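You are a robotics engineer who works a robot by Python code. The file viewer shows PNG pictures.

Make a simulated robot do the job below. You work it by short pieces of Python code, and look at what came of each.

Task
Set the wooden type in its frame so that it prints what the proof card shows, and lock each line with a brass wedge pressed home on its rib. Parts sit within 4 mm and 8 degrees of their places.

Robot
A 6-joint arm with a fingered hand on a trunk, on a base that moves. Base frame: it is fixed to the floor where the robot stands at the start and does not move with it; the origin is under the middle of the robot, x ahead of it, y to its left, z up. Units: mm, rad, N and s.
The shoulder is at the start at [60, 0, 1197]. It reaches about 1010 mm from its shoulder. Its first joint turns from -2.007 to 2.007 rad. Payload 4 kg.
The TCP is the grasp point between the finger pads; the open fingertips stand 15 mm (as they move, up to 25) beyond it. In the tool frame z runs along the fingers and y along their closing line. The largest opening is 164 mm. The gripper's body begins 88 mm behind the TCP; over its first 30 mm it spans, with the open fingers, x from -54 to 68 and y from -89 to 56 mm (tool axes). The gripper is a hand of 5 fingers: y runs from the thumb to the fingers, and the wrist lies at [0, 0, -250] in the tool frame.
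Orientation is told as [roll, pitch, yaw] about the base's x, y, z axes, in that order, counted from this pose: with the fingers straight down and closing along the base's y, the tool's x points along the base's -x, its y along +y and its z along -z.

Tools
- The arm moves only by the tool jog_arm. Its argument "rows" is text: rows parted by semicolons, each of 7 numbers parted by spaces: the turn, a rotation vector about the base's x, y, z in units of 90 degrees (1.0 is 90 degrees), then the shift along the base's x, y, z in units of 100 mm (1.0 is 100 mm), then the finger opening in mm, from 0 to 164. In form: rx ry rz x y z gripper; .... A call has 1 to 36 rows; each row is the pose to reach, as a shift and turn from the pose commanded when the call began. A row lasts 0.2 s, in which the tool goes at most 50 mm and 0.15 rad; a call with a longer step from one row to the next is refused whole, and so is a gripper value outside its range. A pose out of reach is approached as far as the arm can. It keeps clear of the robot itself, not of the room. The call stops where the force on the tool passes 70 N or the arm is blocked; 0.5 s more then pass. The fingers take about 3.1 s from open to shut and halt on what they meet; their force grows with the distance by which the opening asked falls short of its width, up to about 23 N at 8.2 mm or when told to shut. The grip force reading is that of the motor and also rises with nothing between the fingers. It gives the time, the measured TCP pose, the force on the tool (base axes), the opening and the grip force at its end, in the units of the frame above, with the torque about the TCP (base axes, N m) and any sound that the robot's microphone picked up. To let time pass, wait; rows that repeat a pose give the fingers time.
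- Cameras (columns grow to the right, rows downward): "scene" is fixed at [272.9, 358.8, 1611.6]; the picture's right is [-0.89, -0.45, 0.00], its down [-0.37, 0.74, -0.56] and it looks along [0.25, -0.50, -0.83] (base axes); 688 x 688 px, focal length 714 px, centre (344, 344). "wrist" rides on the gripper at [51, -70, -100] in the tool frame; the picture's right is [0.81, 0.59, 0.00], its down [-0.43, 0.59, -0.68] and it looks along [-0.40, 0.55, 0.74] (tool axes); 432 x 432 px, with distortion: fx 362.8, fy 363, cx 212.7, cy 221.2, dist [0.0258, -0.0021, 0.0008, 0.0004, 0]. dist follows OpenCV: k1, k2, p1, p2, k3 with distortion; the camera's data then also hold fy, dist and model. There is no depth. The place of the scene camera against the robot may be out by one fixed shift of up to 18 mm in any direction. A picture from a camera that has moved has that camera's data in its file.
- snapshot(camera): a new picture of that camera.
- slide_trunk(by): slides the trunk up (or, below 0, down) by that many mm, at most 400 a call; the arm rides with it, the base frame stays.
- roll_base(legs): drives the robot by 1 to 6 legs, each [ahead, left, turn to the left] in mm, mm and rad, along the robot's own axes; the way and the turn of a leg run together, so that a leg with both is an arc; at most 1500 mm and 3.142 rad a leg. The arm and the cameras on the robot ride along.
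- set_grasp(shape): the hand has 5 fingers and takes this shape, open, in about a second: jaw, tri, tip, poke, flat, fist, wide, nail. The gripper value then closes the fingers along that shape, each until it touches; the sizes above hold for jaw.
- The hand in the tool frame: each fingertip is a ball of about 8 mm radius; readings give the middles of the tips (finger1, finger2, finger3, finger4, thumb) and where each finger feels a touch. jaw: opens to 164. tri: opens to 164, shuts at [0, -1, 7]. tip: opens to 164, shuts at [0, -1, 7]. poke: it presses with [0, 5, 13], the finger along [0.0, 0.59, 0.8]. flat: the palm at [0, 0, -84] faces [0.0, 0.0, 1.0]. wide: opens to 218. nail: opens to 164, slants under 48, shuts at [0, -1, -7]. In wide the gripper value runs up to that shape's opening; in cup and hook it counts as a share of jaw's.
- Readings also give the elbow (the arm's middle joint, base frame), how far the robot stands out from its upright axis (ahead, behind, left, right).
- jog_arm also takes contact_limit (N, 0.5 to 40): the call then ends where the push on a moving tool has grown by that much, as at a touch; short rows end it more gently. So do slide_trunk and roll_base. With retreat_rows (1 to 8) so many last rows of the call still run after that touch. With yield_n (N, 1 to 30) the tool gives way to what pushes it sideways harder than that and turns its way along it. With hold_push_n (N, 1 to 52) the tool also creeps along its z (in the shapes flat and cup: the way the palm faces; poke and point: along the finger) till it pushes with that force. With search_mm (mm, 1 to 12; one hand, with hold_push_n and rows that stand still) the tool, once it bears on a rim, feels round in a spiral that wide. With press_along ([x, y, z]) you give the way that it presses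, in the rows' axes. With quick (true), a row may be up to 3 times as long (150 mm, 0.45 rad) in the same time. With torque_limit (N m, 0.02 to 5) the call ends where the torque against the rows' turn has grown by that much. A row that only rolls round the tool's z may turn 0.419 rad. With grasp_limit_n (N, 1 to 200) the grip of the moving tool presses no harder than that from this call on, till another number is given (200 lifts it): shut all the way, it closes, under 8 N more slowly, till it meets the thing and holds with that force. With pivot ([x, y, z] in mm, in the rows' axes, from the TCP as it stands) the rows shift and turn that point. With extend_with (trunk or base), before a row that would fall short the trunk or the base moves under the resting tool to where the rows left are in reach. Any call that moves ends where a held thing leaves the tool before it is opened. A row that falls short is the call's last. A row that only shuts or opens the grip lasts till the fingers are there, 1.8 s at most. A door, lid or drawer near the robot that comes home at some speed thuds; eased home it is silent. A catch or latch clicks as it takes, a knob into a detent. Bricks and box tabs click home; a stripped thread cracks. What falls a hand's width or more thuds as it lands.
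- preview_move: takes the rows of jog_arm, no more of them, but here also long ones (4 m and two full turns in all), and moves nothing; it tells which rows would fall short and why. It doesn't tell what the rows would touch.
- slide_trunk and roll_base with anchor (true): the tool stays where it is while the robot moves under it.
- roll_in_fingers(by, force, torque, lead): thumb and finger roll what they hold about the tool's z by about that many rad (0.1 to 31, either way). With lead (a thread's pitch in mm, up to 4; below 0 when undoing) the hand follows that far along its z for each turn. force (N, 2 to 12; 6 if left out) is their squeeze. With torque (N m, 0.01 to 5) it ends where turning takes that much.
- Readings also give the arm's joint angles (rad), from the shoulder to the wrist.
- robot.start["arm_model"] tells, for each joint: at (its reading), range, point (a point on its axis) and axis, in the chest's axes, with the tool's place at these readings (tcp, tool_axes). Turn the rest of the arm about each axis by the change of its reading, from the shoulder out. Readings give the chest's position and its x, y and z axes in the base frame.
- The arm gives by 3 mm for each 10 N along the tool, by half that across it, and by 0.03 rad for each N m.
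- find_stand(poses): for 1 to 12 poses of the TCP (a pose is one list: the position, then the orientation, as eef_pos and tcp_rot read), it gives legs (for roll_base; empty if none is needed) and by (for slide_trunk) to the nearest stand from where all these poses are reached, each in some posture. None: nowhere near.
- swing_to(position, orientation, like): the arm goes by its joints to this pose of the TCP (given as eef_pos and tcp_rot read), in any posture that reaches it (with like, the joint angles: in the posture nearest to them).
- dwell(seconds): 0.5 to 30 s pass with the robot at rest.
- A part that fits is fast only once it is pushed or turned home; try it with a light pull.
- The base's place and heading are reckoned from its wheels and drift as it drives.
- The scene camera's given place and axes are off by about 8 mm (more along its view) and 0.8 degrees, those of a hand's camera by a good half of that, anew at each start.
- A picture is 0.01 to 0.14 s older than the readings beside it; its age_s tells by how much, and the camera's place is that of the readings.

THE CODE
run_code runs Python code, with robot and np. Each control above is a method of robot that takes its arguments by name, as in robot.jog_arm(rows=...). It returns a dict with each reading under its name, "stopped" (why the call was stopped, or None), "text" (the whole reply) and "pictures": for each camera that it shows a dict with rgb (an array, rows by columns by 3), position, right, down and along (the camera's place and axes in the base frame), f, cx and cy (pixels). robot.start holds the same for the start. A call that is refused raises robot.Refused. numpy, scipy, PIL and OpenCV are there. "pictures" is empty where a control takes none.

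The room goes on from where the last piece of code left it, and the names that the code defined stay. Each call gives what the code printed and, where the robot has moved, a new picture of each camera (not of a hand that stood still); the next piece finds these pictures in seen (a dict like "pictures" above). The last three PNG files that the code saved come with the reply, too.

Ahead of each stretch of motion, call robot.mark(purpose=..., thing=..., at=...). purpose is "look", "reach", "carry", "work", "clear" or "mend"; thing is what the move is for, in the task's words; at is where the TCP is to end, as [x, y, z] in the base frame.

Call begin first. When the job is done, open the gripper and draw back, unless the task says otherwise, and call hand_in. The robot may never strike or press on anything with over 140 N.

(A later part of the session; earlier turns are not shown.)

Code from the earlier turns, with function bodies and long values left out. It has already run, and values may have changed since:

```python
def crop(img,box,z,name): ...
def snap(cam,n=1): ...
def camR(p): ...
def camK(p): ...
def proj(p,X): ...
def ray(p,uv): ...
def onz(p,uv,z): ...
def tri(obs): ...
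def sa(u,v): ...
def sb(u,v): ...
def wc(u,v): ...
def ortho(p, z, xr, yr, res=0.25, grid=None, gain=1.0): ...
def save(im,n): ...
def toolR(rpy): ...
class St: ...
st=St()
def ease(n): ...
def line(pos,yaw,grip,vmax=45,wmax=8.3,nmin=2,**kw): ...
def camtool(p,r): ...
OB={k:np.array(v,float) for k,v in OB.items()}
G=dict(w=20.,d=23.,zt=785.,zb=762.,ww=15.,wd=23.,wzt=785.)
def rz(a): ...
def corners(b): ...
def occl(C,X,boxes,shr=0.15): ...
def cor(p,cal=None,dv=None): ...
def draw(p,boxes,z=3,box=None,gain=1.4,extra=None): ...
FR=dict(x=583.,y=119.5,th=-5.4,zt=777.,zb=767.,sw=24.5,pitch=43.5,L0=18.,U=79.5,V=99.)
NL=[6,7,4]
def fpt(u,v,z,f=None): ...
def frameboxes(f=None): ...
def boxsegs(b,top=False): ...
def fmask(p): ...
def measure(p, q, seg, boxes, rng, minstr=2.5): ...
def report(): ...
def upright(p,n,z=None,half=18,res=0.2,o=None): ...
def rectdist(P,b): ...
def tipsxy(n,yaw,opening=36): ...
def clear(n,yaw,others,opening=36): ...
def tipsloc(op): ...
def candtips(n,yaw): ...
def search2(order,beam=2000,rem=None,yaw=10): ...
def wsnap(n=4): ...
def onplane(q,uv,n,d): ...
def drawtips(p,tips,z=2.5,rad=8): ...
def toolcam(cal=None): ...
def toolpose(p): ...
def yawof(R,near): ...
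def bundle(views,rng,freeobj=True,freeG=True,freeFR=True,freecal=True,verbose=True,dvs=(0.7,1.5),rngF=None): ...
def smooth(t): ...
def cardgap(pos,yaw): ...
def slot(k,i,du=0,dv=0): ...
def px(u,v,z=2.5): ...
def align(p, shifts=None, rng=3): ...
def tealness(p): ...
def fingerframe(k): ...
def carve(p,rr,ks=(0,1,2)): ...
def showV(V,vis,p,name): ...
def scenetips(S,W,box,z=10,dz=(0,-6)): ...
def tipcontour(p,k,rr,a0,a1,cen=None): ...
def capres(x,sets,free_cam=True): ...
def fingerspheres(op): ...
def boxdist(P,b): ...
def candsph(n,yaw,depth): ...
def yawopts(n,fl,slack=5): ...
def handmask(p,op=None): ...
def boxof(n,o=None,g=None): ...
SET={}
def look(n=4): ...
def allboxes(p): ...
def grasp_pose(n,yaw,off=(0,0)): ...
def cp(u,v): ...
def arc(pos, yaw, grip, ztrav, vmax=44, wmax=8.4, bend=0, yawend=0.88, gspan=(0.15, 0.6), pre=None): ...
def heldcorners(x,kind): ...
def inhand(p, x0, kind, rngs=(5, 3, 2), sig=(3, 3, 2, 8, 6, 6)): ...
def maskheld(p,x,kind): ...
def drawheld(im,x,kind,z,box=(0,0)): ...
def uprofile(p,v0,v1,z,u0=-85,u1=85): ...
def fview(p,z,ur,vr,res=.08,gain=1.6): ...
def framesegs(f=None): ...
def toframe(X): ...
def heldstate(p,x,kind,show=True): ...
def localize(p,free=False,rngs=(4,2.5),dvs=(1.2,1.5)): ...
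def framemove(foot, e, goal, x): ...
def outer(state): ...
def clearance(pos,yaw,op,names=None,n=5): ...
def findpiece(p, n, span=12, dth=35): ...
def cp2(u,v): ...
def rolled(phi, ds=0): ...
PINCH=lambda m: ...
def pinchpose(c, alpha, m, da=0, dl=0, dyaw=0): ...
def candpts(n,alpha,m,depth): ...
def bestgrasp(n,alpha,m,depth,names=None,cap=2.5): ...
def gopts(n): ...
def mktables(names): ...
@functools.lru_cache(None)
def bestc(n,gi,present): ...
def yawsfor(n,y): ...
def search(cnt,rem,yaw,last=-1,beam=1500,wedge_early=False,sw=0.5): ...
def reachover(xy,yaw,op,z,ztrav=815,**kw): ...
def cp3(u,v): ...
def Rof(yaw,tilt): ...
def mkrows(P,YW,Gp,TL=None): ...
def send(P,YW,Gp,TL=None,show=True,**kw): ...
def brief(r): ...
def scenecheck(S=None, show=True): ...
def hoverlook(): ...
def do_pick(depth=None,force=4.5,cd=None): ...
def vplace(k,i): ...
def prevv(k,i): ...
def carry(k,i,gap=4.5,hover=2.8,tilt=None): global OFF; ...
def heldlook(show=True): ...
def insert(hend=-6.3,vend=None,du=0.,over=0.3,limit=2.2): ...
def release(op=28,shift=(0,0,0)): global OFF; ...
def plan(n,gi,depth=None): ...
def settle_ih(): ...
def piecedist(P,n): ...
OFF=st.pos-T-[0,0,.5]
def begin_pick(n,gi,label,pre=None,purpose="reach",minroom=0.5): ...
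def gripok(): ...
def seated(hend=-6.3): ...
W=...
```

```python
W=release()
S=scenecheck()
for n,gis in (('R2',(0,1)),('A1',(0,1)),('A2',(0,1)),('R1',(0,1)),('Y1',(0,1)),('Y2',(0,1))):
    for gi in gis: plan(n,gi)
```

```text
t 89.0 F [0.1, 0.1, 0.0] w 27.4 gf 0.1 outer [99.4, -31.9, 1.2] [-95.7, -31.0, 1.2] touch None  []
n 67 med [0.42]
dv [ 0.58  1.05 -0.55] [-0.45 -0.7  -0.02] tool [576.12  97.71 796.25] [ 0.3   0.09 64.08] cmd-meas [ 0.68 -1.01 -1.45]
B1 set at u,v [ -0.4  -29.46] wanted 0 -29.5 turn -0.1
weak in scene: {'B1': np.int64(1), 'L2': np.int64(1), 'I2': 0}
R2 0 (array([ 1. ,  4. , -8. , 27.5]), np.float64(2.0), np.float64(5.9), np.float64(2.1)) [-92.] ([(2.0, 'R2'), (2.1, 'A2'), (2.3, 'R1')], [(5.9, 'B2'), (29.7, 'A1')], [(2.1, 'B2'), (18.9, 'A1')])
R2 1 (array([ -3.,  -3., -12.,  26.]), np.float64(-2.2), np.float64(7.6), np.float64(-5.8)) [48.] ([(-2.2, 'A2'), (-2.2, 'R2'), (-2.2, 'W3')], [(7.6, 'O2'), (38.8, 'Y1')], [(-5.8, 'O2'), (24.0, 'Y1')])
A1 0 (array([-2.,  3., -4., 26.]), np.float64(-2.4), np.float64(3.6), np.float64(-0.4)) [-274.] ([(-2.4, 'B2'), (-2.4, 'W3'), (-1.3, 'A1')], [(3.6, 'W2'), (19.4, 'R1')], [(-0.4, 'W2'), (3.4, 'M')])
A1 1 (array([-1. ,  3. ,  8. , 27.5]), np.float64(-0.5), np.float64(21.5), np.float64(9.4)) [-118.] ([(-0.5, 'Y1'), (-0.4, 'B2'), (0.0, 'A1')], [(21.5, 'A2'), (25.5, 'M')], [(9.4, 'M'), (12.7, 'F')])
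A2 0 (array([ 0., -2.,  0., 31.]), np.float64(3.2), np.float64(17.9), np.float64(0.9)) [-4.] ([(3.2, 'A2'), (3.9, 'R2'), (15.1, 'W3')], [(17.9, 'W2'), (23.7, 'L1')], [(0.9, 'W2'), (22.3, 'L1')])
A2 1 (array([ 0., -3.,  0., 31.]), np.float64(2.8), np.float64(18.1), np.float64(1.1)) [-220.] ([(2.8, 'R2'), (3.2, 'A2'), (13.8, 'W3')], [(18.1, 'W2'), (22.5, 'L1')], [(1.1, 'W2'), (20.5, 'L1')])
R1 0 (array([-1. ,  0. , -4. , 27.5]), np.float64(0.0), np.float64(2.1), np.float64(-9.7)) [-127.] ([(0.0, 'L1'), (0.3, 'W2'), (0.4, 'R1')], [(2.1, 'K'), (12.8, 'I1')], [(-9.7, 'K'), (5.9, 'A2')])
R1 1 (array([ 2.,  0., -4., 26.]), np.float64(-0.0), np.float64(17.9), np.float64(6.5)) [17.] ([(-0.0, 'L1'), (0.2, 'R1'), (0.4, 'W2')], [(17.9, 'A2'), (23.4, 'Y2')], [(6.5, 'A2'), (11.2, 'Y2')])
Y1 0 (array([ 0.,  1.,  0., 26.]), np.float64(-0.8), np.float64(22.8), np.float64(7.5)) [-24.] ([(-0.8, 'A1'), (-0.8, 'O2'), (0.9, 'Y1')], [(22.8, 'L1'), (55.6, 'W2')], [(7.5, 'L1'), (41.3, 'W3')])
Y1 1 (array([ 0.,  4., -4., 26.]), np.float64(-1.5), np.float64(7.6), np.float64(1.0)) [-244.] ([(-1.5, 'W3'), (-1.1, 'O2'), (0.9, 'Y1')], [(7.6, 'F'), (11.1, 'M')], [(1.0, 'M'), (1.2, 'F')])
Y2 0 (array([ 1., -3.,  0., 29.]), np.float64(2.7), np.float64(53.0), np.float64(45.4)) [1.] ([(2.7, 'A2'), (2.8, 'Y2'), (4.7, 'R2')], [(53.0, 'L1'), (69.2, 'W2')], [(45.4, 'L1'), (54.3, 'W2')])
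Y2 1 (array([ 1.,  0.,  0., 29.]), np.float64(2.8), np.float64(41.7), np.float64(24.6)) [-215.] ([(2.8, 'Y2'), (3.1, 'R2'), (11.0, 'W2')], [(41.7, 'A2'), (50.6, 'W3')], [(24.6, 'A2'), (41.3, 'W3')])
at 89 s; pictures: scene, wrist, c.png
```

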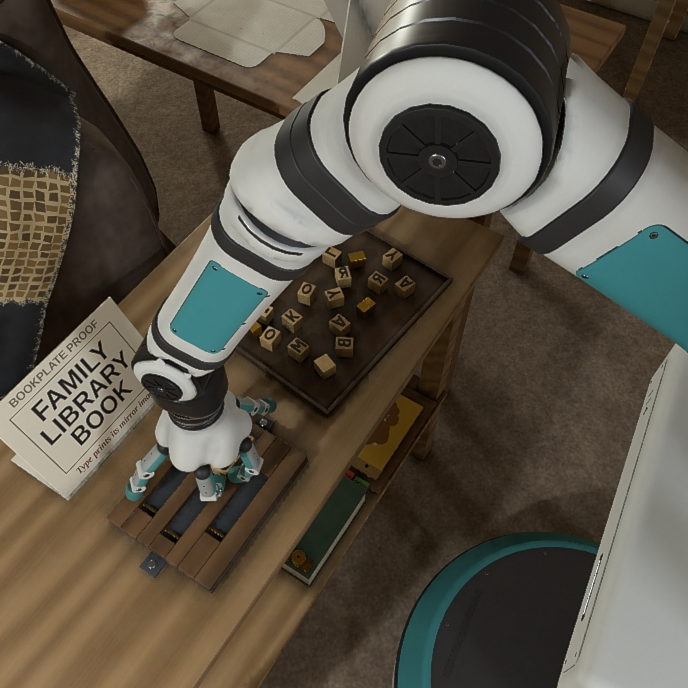

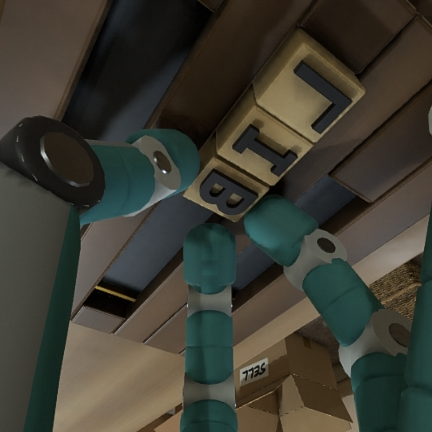

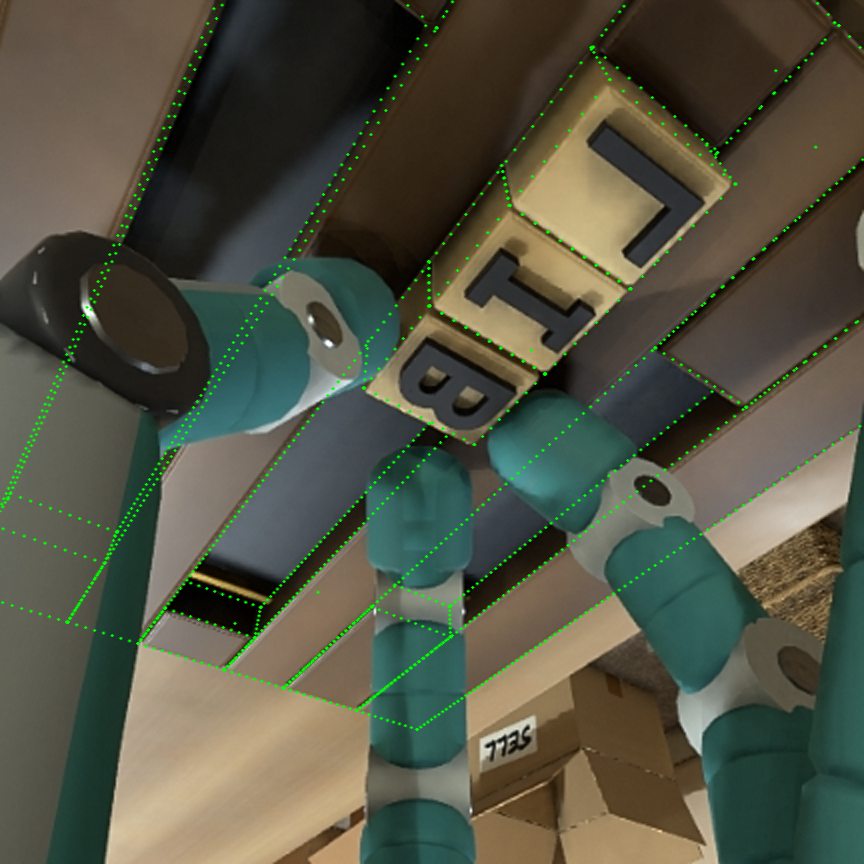

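```python
p=look(4); p['dv']=W['dv'].copy()
save(np.hstack([draw(W,[],5,(160,90,320,250),2),draw(p,[boxof(n) for n in SET],5,(160,90,320,250),2)]),'a.png')
save(fview(p,G['zt']-G['zb']+FR['zb'],(-30,30),(-85,0),.08,2),'b.png')
```

```text
at 89 s; pictures: a.png, b.png
```

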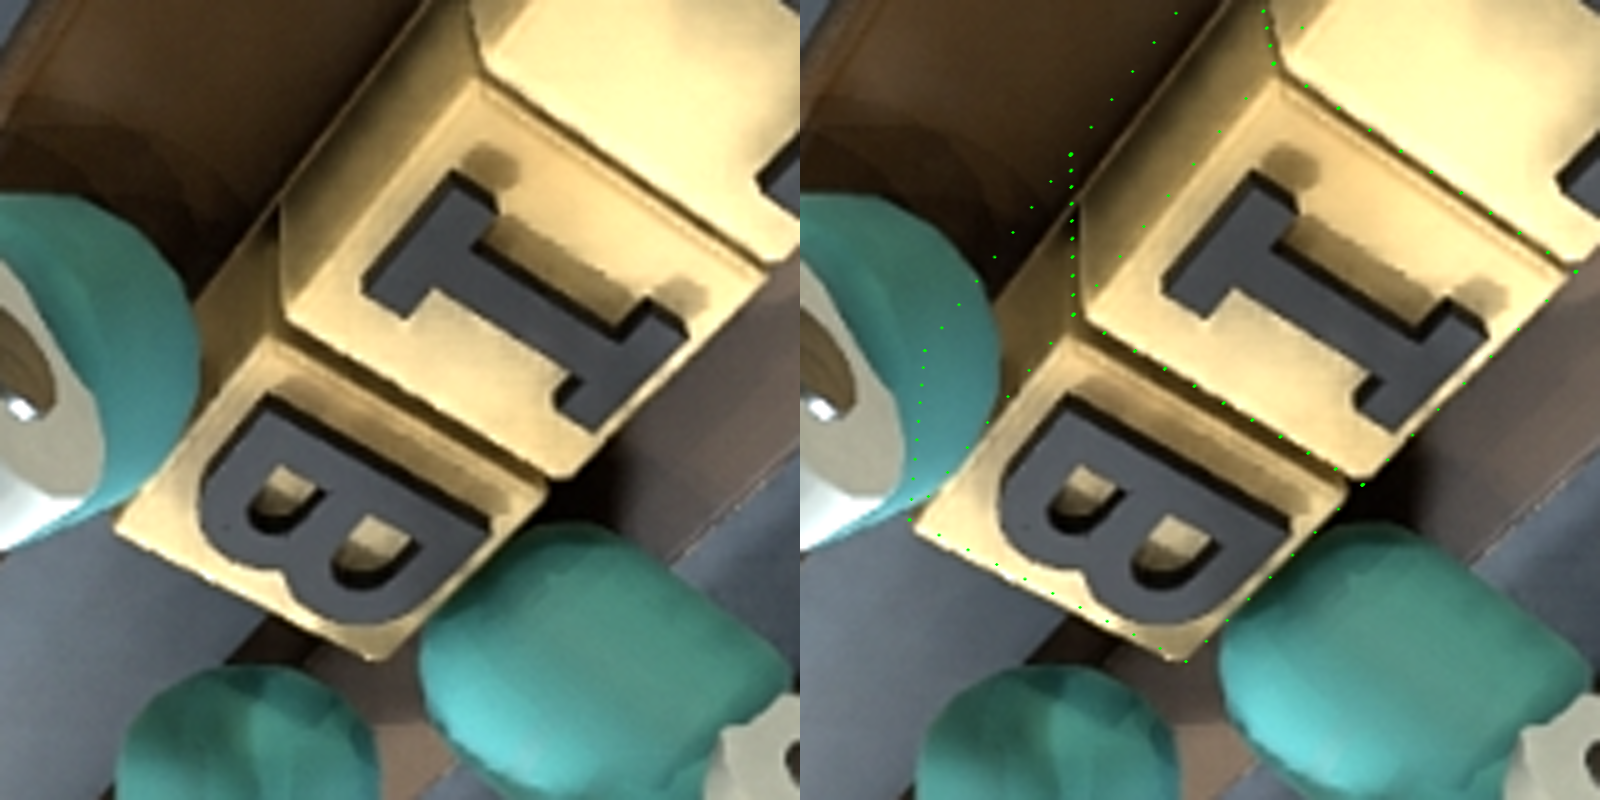

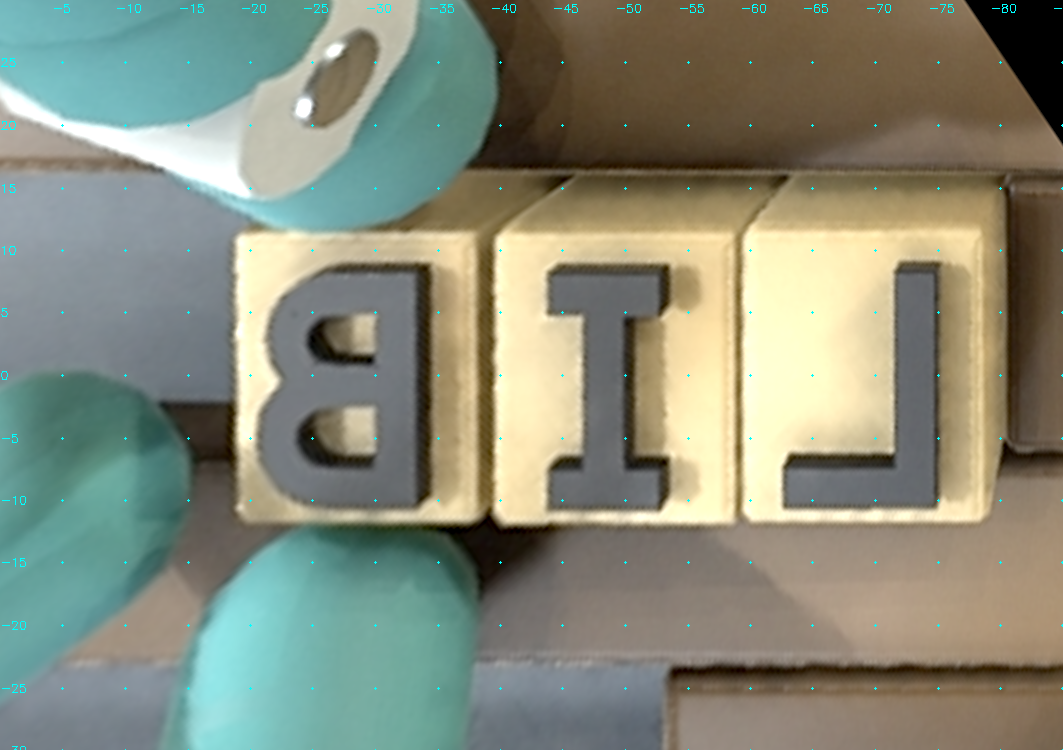

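```python
def reachover(xy,yaw,op,z,ztrav=817,**kw):
    P,Y,Gp=arc(np.r_[xy,z]+OFF,yaw,op,ztrav+OFF[2],**kw)
    TL=[st.tilt*(1-smooth((a-2)/max(2,len(P)*.5))) for a in range(len(P))]
    print('rows',len(P),'card',round(min(cardgap(p,y) for p,y in zip(P,Y))))
    return send(P,Y,Gp,TL)
W=begin_pick('R2',0,'wooden type R')
```

```text
R2 plan (array([ 1. ,  4. , -8. , 27.5]), np.float64(2.0), np.float64(5.9), np.float64(2.1)) yaw -92
rows 27 card 39
t 95.5 F [0.1, 0.0, -0.8] w 29.8 gf 0.0 outer [110.7, -36.4, -8.9] [-112.9, -37.5, -11.6] touch None  []
n 79 med [0.53]
dv [0. 0. 0.] [0. 0. 0.] tool [ 533.38 -262.94  811.55] [  0.     0.17 -92.01] cmd-meas [-0.71 -0.54 -2.11]
R2 shift [-0.27 -0.08 -0.36]
at 96 s; pictures: scene, wrist, a.png
```

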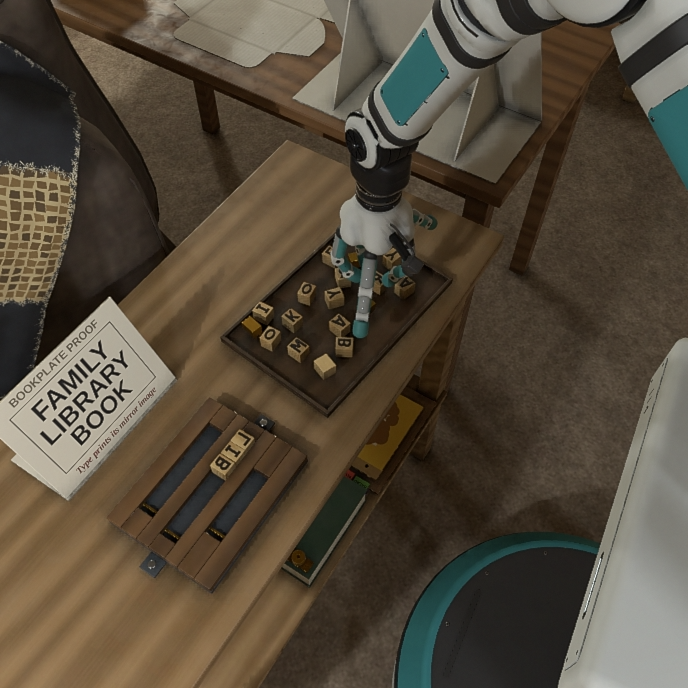

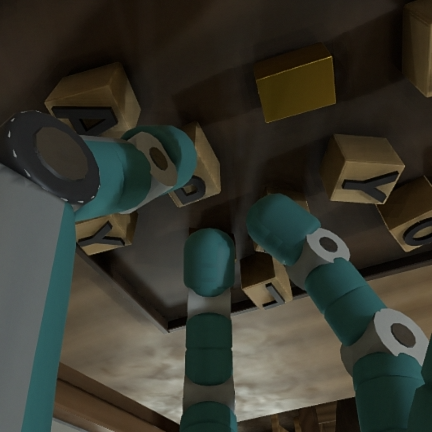

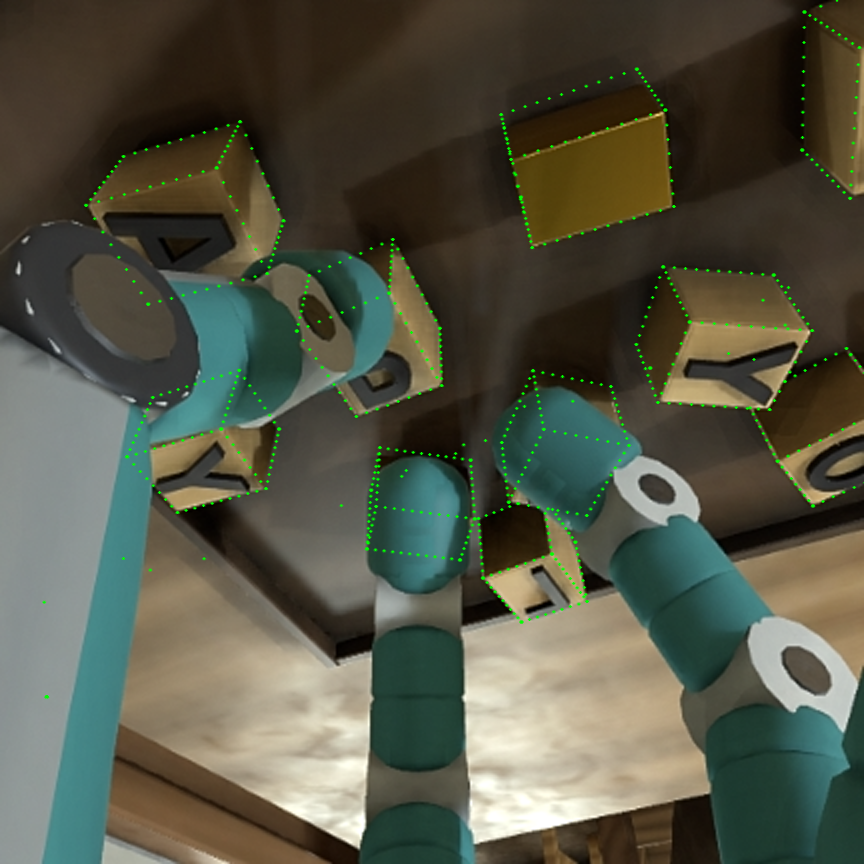

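```python
import scipy.optimize as so
def least_squares(f,x0,**kw):
    x0=np.array(x0,float); s=so.least_squares(lambda y:f(x0+y),np.zeros(len(x0)),**kw); s.x=x0+s.x; return s
OB['R2']-=[-0.27,-0.08,-0.36]
W=hoverlook()
W=do_pick()
if W is not None and gripok():
    settle_ih(); W=carry(1,3)
```

```text
n 81 med [0.36]
dv [-0.15 -0.03 -0.12] [0.56 0.37 1.27] tool [ 533.24 -263.05  811.48] [ -0.01   0.1  -91.97] cmd-meas [-0.57 -0.43 -2.04]
R2 shift [-0.26 -0.11 -0.39]
descend (np.float64(1.0), np.float64(4.0), np.float64(-8.0)) room 1.8
t 96.9 F [-0.5, -1.8, 0.4] w 29.8 gf 0.1 outer [110.7, -36.4, -8.9] [-112.9, -37.5, -11.6] touch None  []
t 98.0 F [0.3, 0.8, 0.4] w 27.2 gf 4.7 outer [106.3, -35.4, -5.0] [-105.8, -34.5, -5.5] touch [None, None, [-9.6, 10.3, 6.6], None, [-0.6, -13.3, 4.9]]  []
inhand [-8.48 -1.46 -4.17 76.64  1.38  2.2 ] n 19 med 0.2
expected [-9.4  -2.24 -4.   72.    0.    0.  ]
n 59 med [0.24]
dv [0.47 0.87 0.12] [-0.12 -1.01  0.05] tool [ 530.35 -262.42  790.68] [ -0.24   0.16 -89.08] cmd-meas [-0.04 -0.41 -2.46]
at 98 s; pictures: scene, wrist, a.png
```

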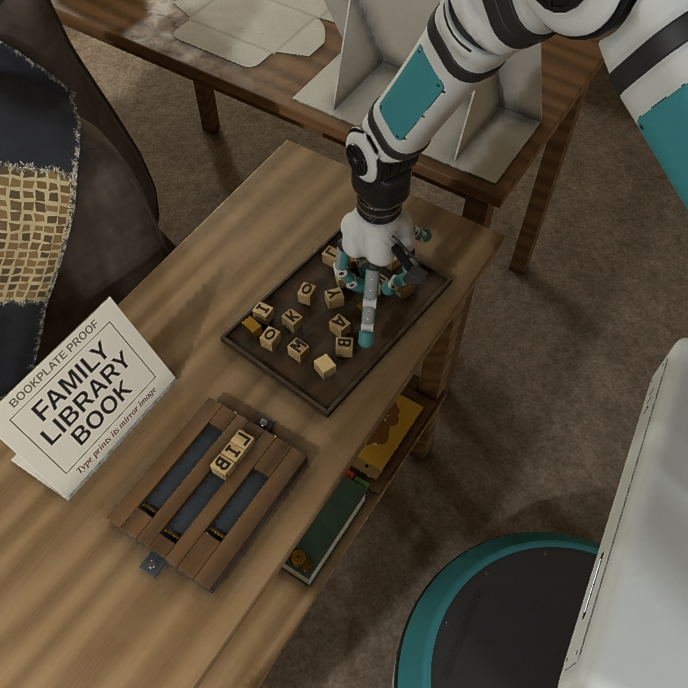

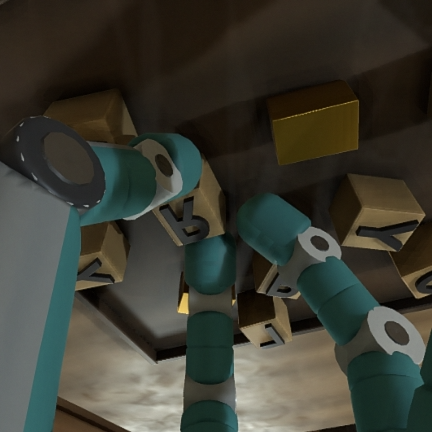

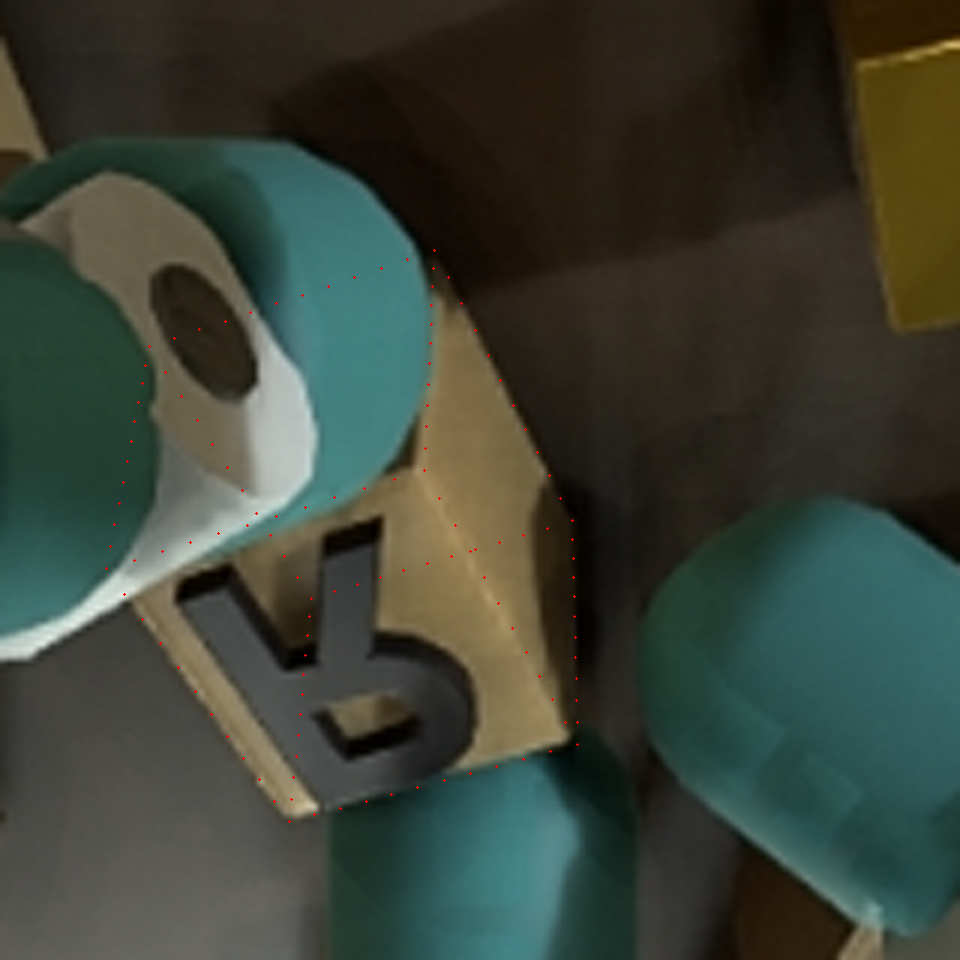

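```python
def gripok():
    t=st.last.get('touch'); m=st.job['m']; f=2 if m>0 else 1
    return bool(t) and t[4] is not None and t[f] is not None and 21<np.linalg.norm(np.subtract(t[4],t[f]))<27.5 and abs(((st.IH[3]-(72 if m>0 else 108))+90)%180-90)<9
print(gripok()); settle_ih(); st.IH[3]-=2; W=carry(1,3)
```

```text
True
rows 19 card 103
t 102.9 F [0.3, -0.4, 0.2] w 27.3 gf 4.7 outer [95.6, -30.7, 1.7] [-100.2, -33.5, 0.1] touch [None, None, [-9.6, 9.7, 5.7], None, [-1.1, -13.2, 5.5]]  []
inhand [-8.56 -0.53 -3.79 77.78  1.37  0.48] n 14 med 0.17
n 53 med [0.34]
dv [-1.13  0.73  0.61] [ 0.02  0.1  -0.4 ] tool [576.8  121.36 806.39] [  0.24   0.02 -80.14] cmd-meas [ 0.3 -0.3 -2.4]
foot u,v,h [ 0.51 -4.42  2.91] top [ 0.63 -4.93 23.68] turn [1.44 0.25 3.51]
at 103 s; pictures: scene, wrist, a.png
```

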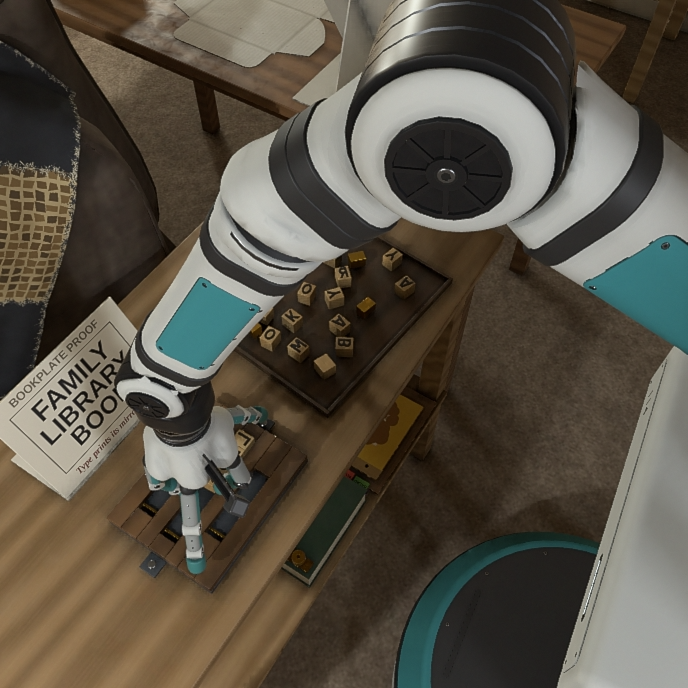

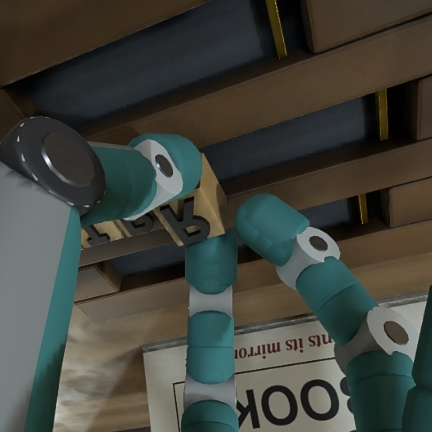

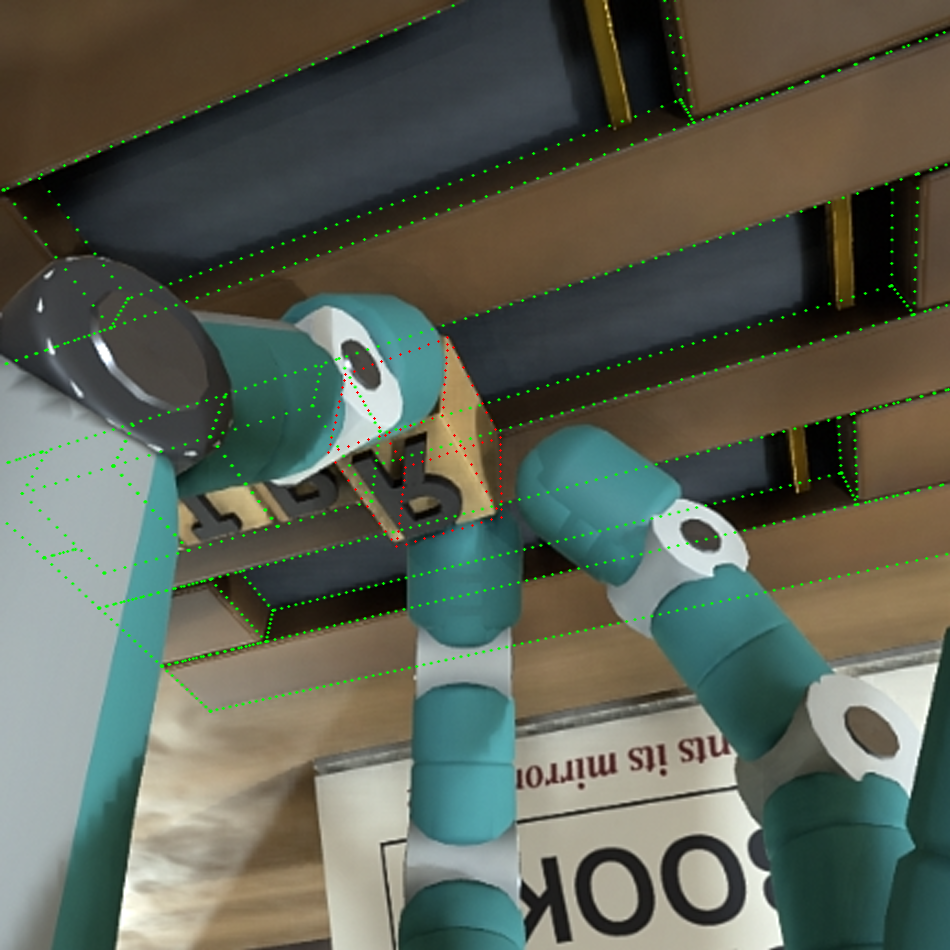

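```python
WR=W
save(fview(WR,FR['zb']+4,(-62,62),(25,90),.1,1.8),'b.png'); print('camera',toframe(cor(WR)['position']))
W=insert()
if seated(): W=release()
```

```text
camera [-80.24  32.47 118.93]
t 105.0 F [-0.4, 0.2, 0.0] w 25.7 gf 4.4 outer [95.6, -30.7, 1.7] [-100.2, -33.5, 0.1] touch [None, None, [-8.9, 9.5, 5.5], None, [-1.3, -12.8, 6.2]]  []
rows 8
inhand [-8.03 -0.35 -3.72 77.23  0.73  0.86] n 20 med 0.19
n 46 med [0.22]
dv [-0.04 -1.35  0.52] [-0.23  0.54  0.68] tool [576.28 114.06 796.82] [  0.04  -0.06 -83.89] cmd-meas [ 0.25  1.72 -2.04]
foot u,v,h [  0.1  -11.53  -6.72] top [  0.4  -11.78  14.05] turn [ 0.68  0.81 -0.79]
t 105.6 F [-0.5, 0.9, 0.1] w 27.0 gf 0.0 outer [95.6, -30.7, 1.7] [-100.2, -33.5, 0.1] touch None  []
n 59 med [0.48]
dv [-0.21 -0.92  0.93] [-0.66  0.29  1.46] tool [576.32 114.43 797.21] [  0.02  -0.06 -83.85] cmd-meas [ 0.21  1.35 -2.43]
R2 set at u,v [  1.6  -12.39] wanted 0 -9.5 turn 0.9
at 106 s; pictures: scene, wrist, b.png, a.png, c.png
```

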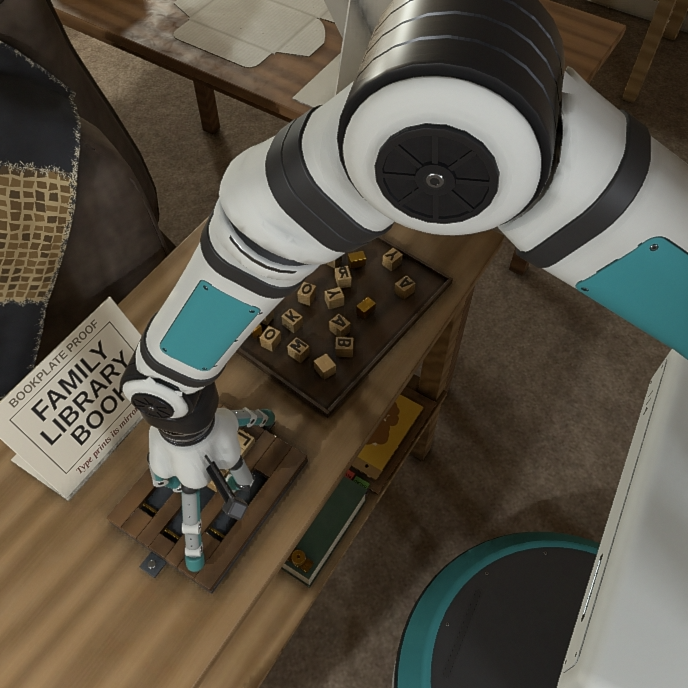

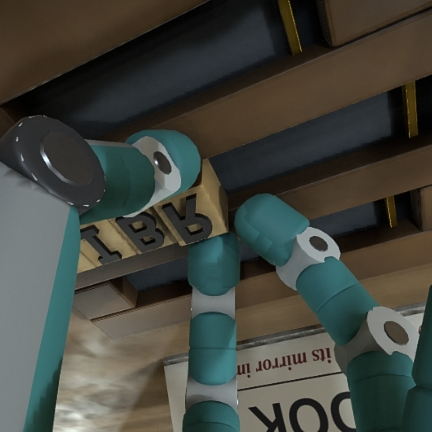

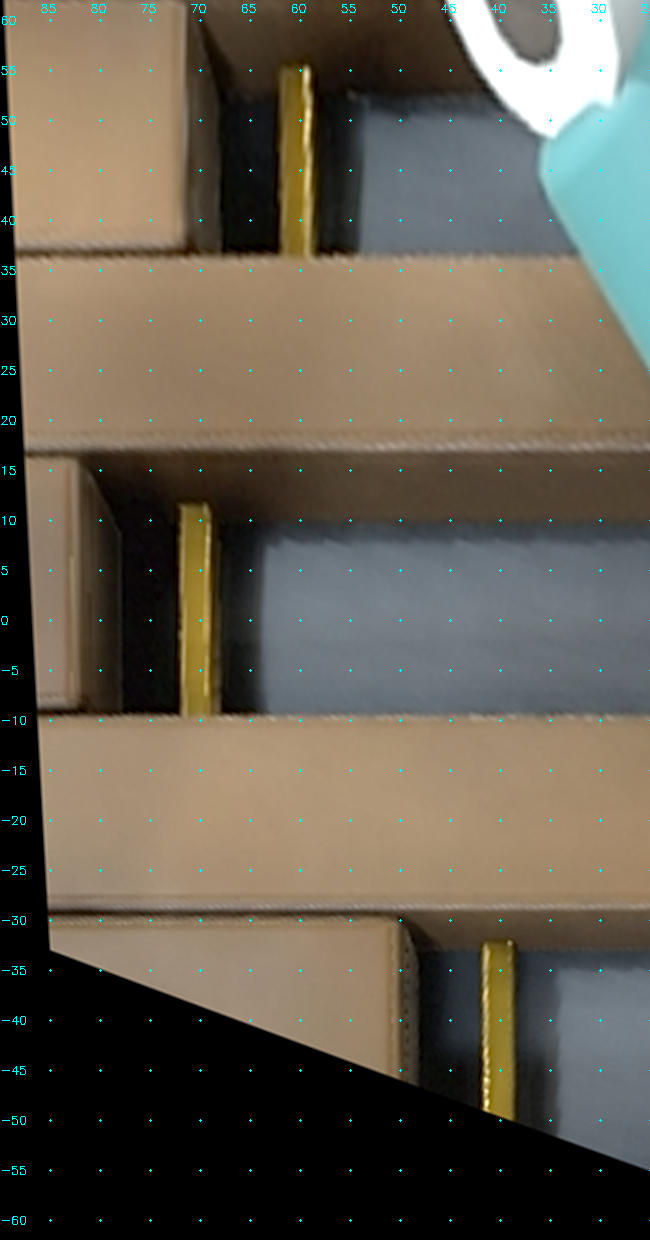

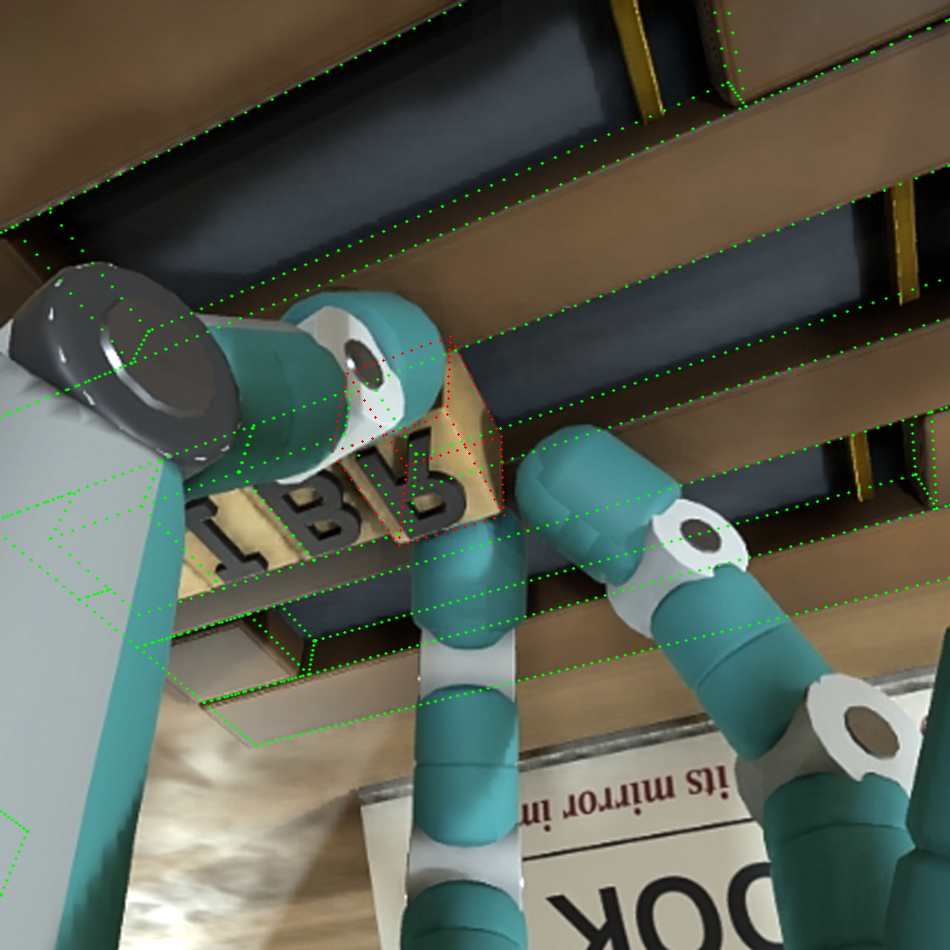

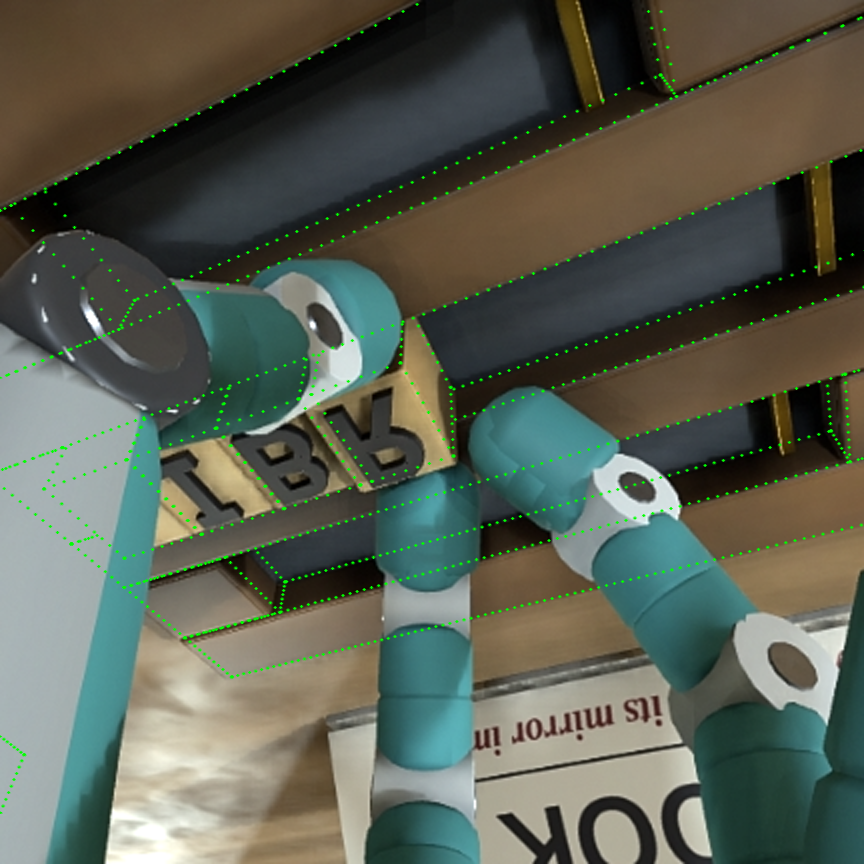

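```python
RIB=dict(v=9.3,w=3.2,h=3.0)   # middle of the rib from the left wall, width, height
def vrib(k): return (NL[k]*20+FR['L0'])/2-RIB['v']
_fs=framesegs
def framesegs(f=None):
    f=FR if f is None else f; S=list(_fs(f)); s=f['sw']/2
    for k,n in enumerate(NL):
        u=(1-k)*f['pitch']; L=(n*20+f['L0'])/2
        if any(SET[m]==(k,n) for m in SET): 
            for _ in range(4): S.append((fpt(u,0,f['zb']-30,f),fpt(u+.01,0,f['zb']-30,f)))
            continue
        for sg in(-1,1):
            for a,b in((-s,0),(0,s)): S.append((fpt(u+a,L-RIB['v']+sg*RIB['w']/2,f['zb']+RIB['h'],f),fpt(u+b,L-RIB['v']+sg*RIB['w']/2,f['zb']+RIB['h'],f)))
    return np.array(S)
save(fview(WR,FR['zb']+3,(-62,62),(25,90),.1,1.8),'b.png')
p=look(4); p['dv']=WR['dv'].copy(); OB['R2']=np.r_[fpt(0,-9.5,0)[:2],FR['th']]
for m,i in (('L2',0),('I2',1),('B1',2)): OB[m]=np.r_[fpt(0,vplace(1,i),0)[:2],FR['th']]
localize(p,False,(5,3,2)); print(st.last['t'])
save(draw(p,allboxes(p),2.2),'a.png')
save(fview(p,G['zt']-G['zb']+FR['zb'],(-30,30),(-65,15),.08,2),'c.png')
```

```text
n 74 med [0.62]
dv [ 0.26 -0.15 -0.11] [ 0.17  0.34 -0.33] tool [576.86 115.16 796.24] [  0.1   -0.03 -83.92] cmd-meas [-0.33  0.62 -1.46]
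105.6
at 106 s; pictures: b.png, a.png, c.png
```

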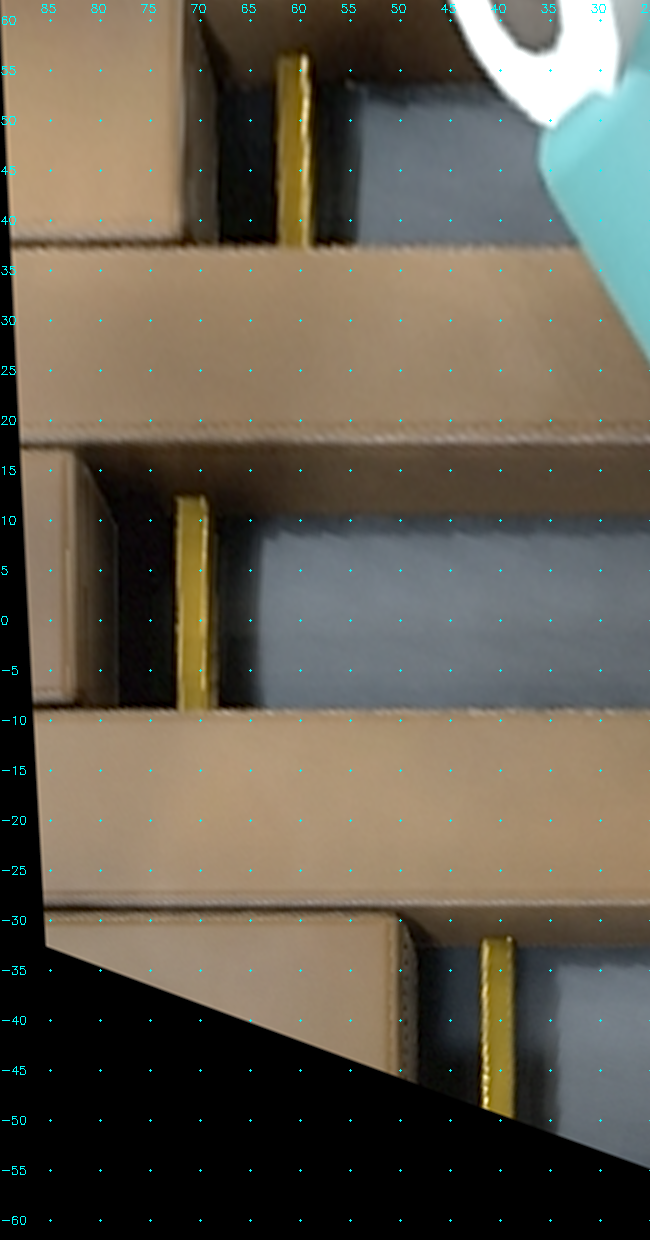

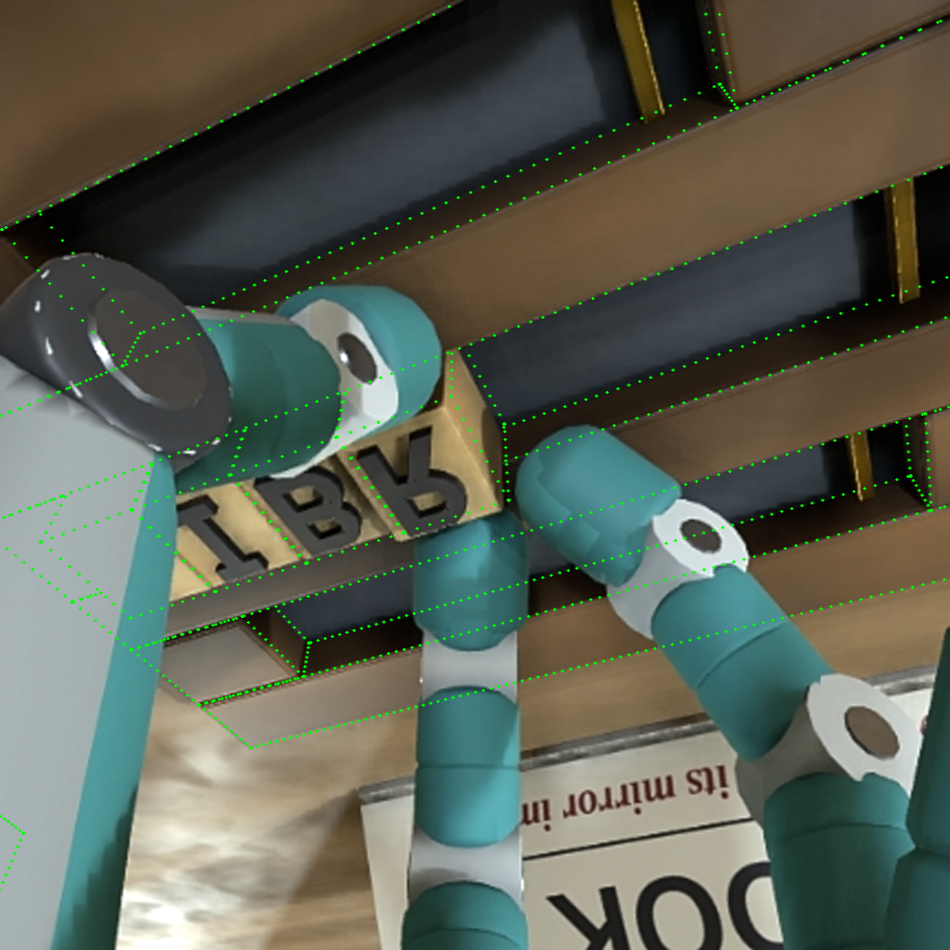

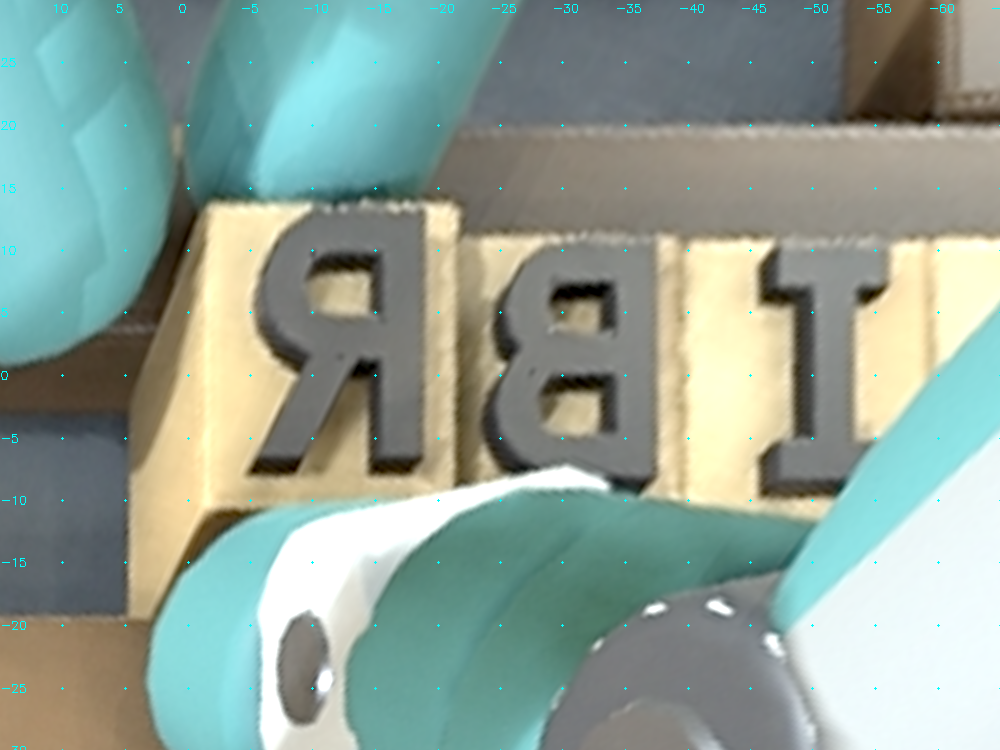

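```python
import inspect
robot.mark(purpose="clear",thing="wooden type R",at=(st.pos-OFF).tolist())
r=send([st.pos.copy()],[st.yaw],[33])
dv=st.W['dv'].copy(); W=look(4); W['dv']=dv; localize(W,False,(3,2))
print(toolpose(W)[0], r['fingertips'])
save(draw(W,allboxes(W),2.2),'a.png')
```

```text
t 106.5 F [0.5, -0.5, -0.2] w 34.3 gf 0.1 outer [111.7, -35.4, -8.7] [-107.7, -34.9, -7.0] touch None  []
n 75 med [0.49]
dv [-0.25 -0.91  1.12] [-1.06 -0.48  2.51] tool [576.3  114.54 797.47] [ -0.    -0.06 -83.77] cmd-meas [ 0.23  1.24 -2.69]
[576.3  114.54 797.47] [[111.7, -35.4, -8.7], [14.5, 18.8, 6.5], [-14.1, 18.8, 5.2], [-107.7, -34.9, -7.0], [0.4, -24.4, 6.3]]
at 107 s; pictures: scene, wrist, a.png
```

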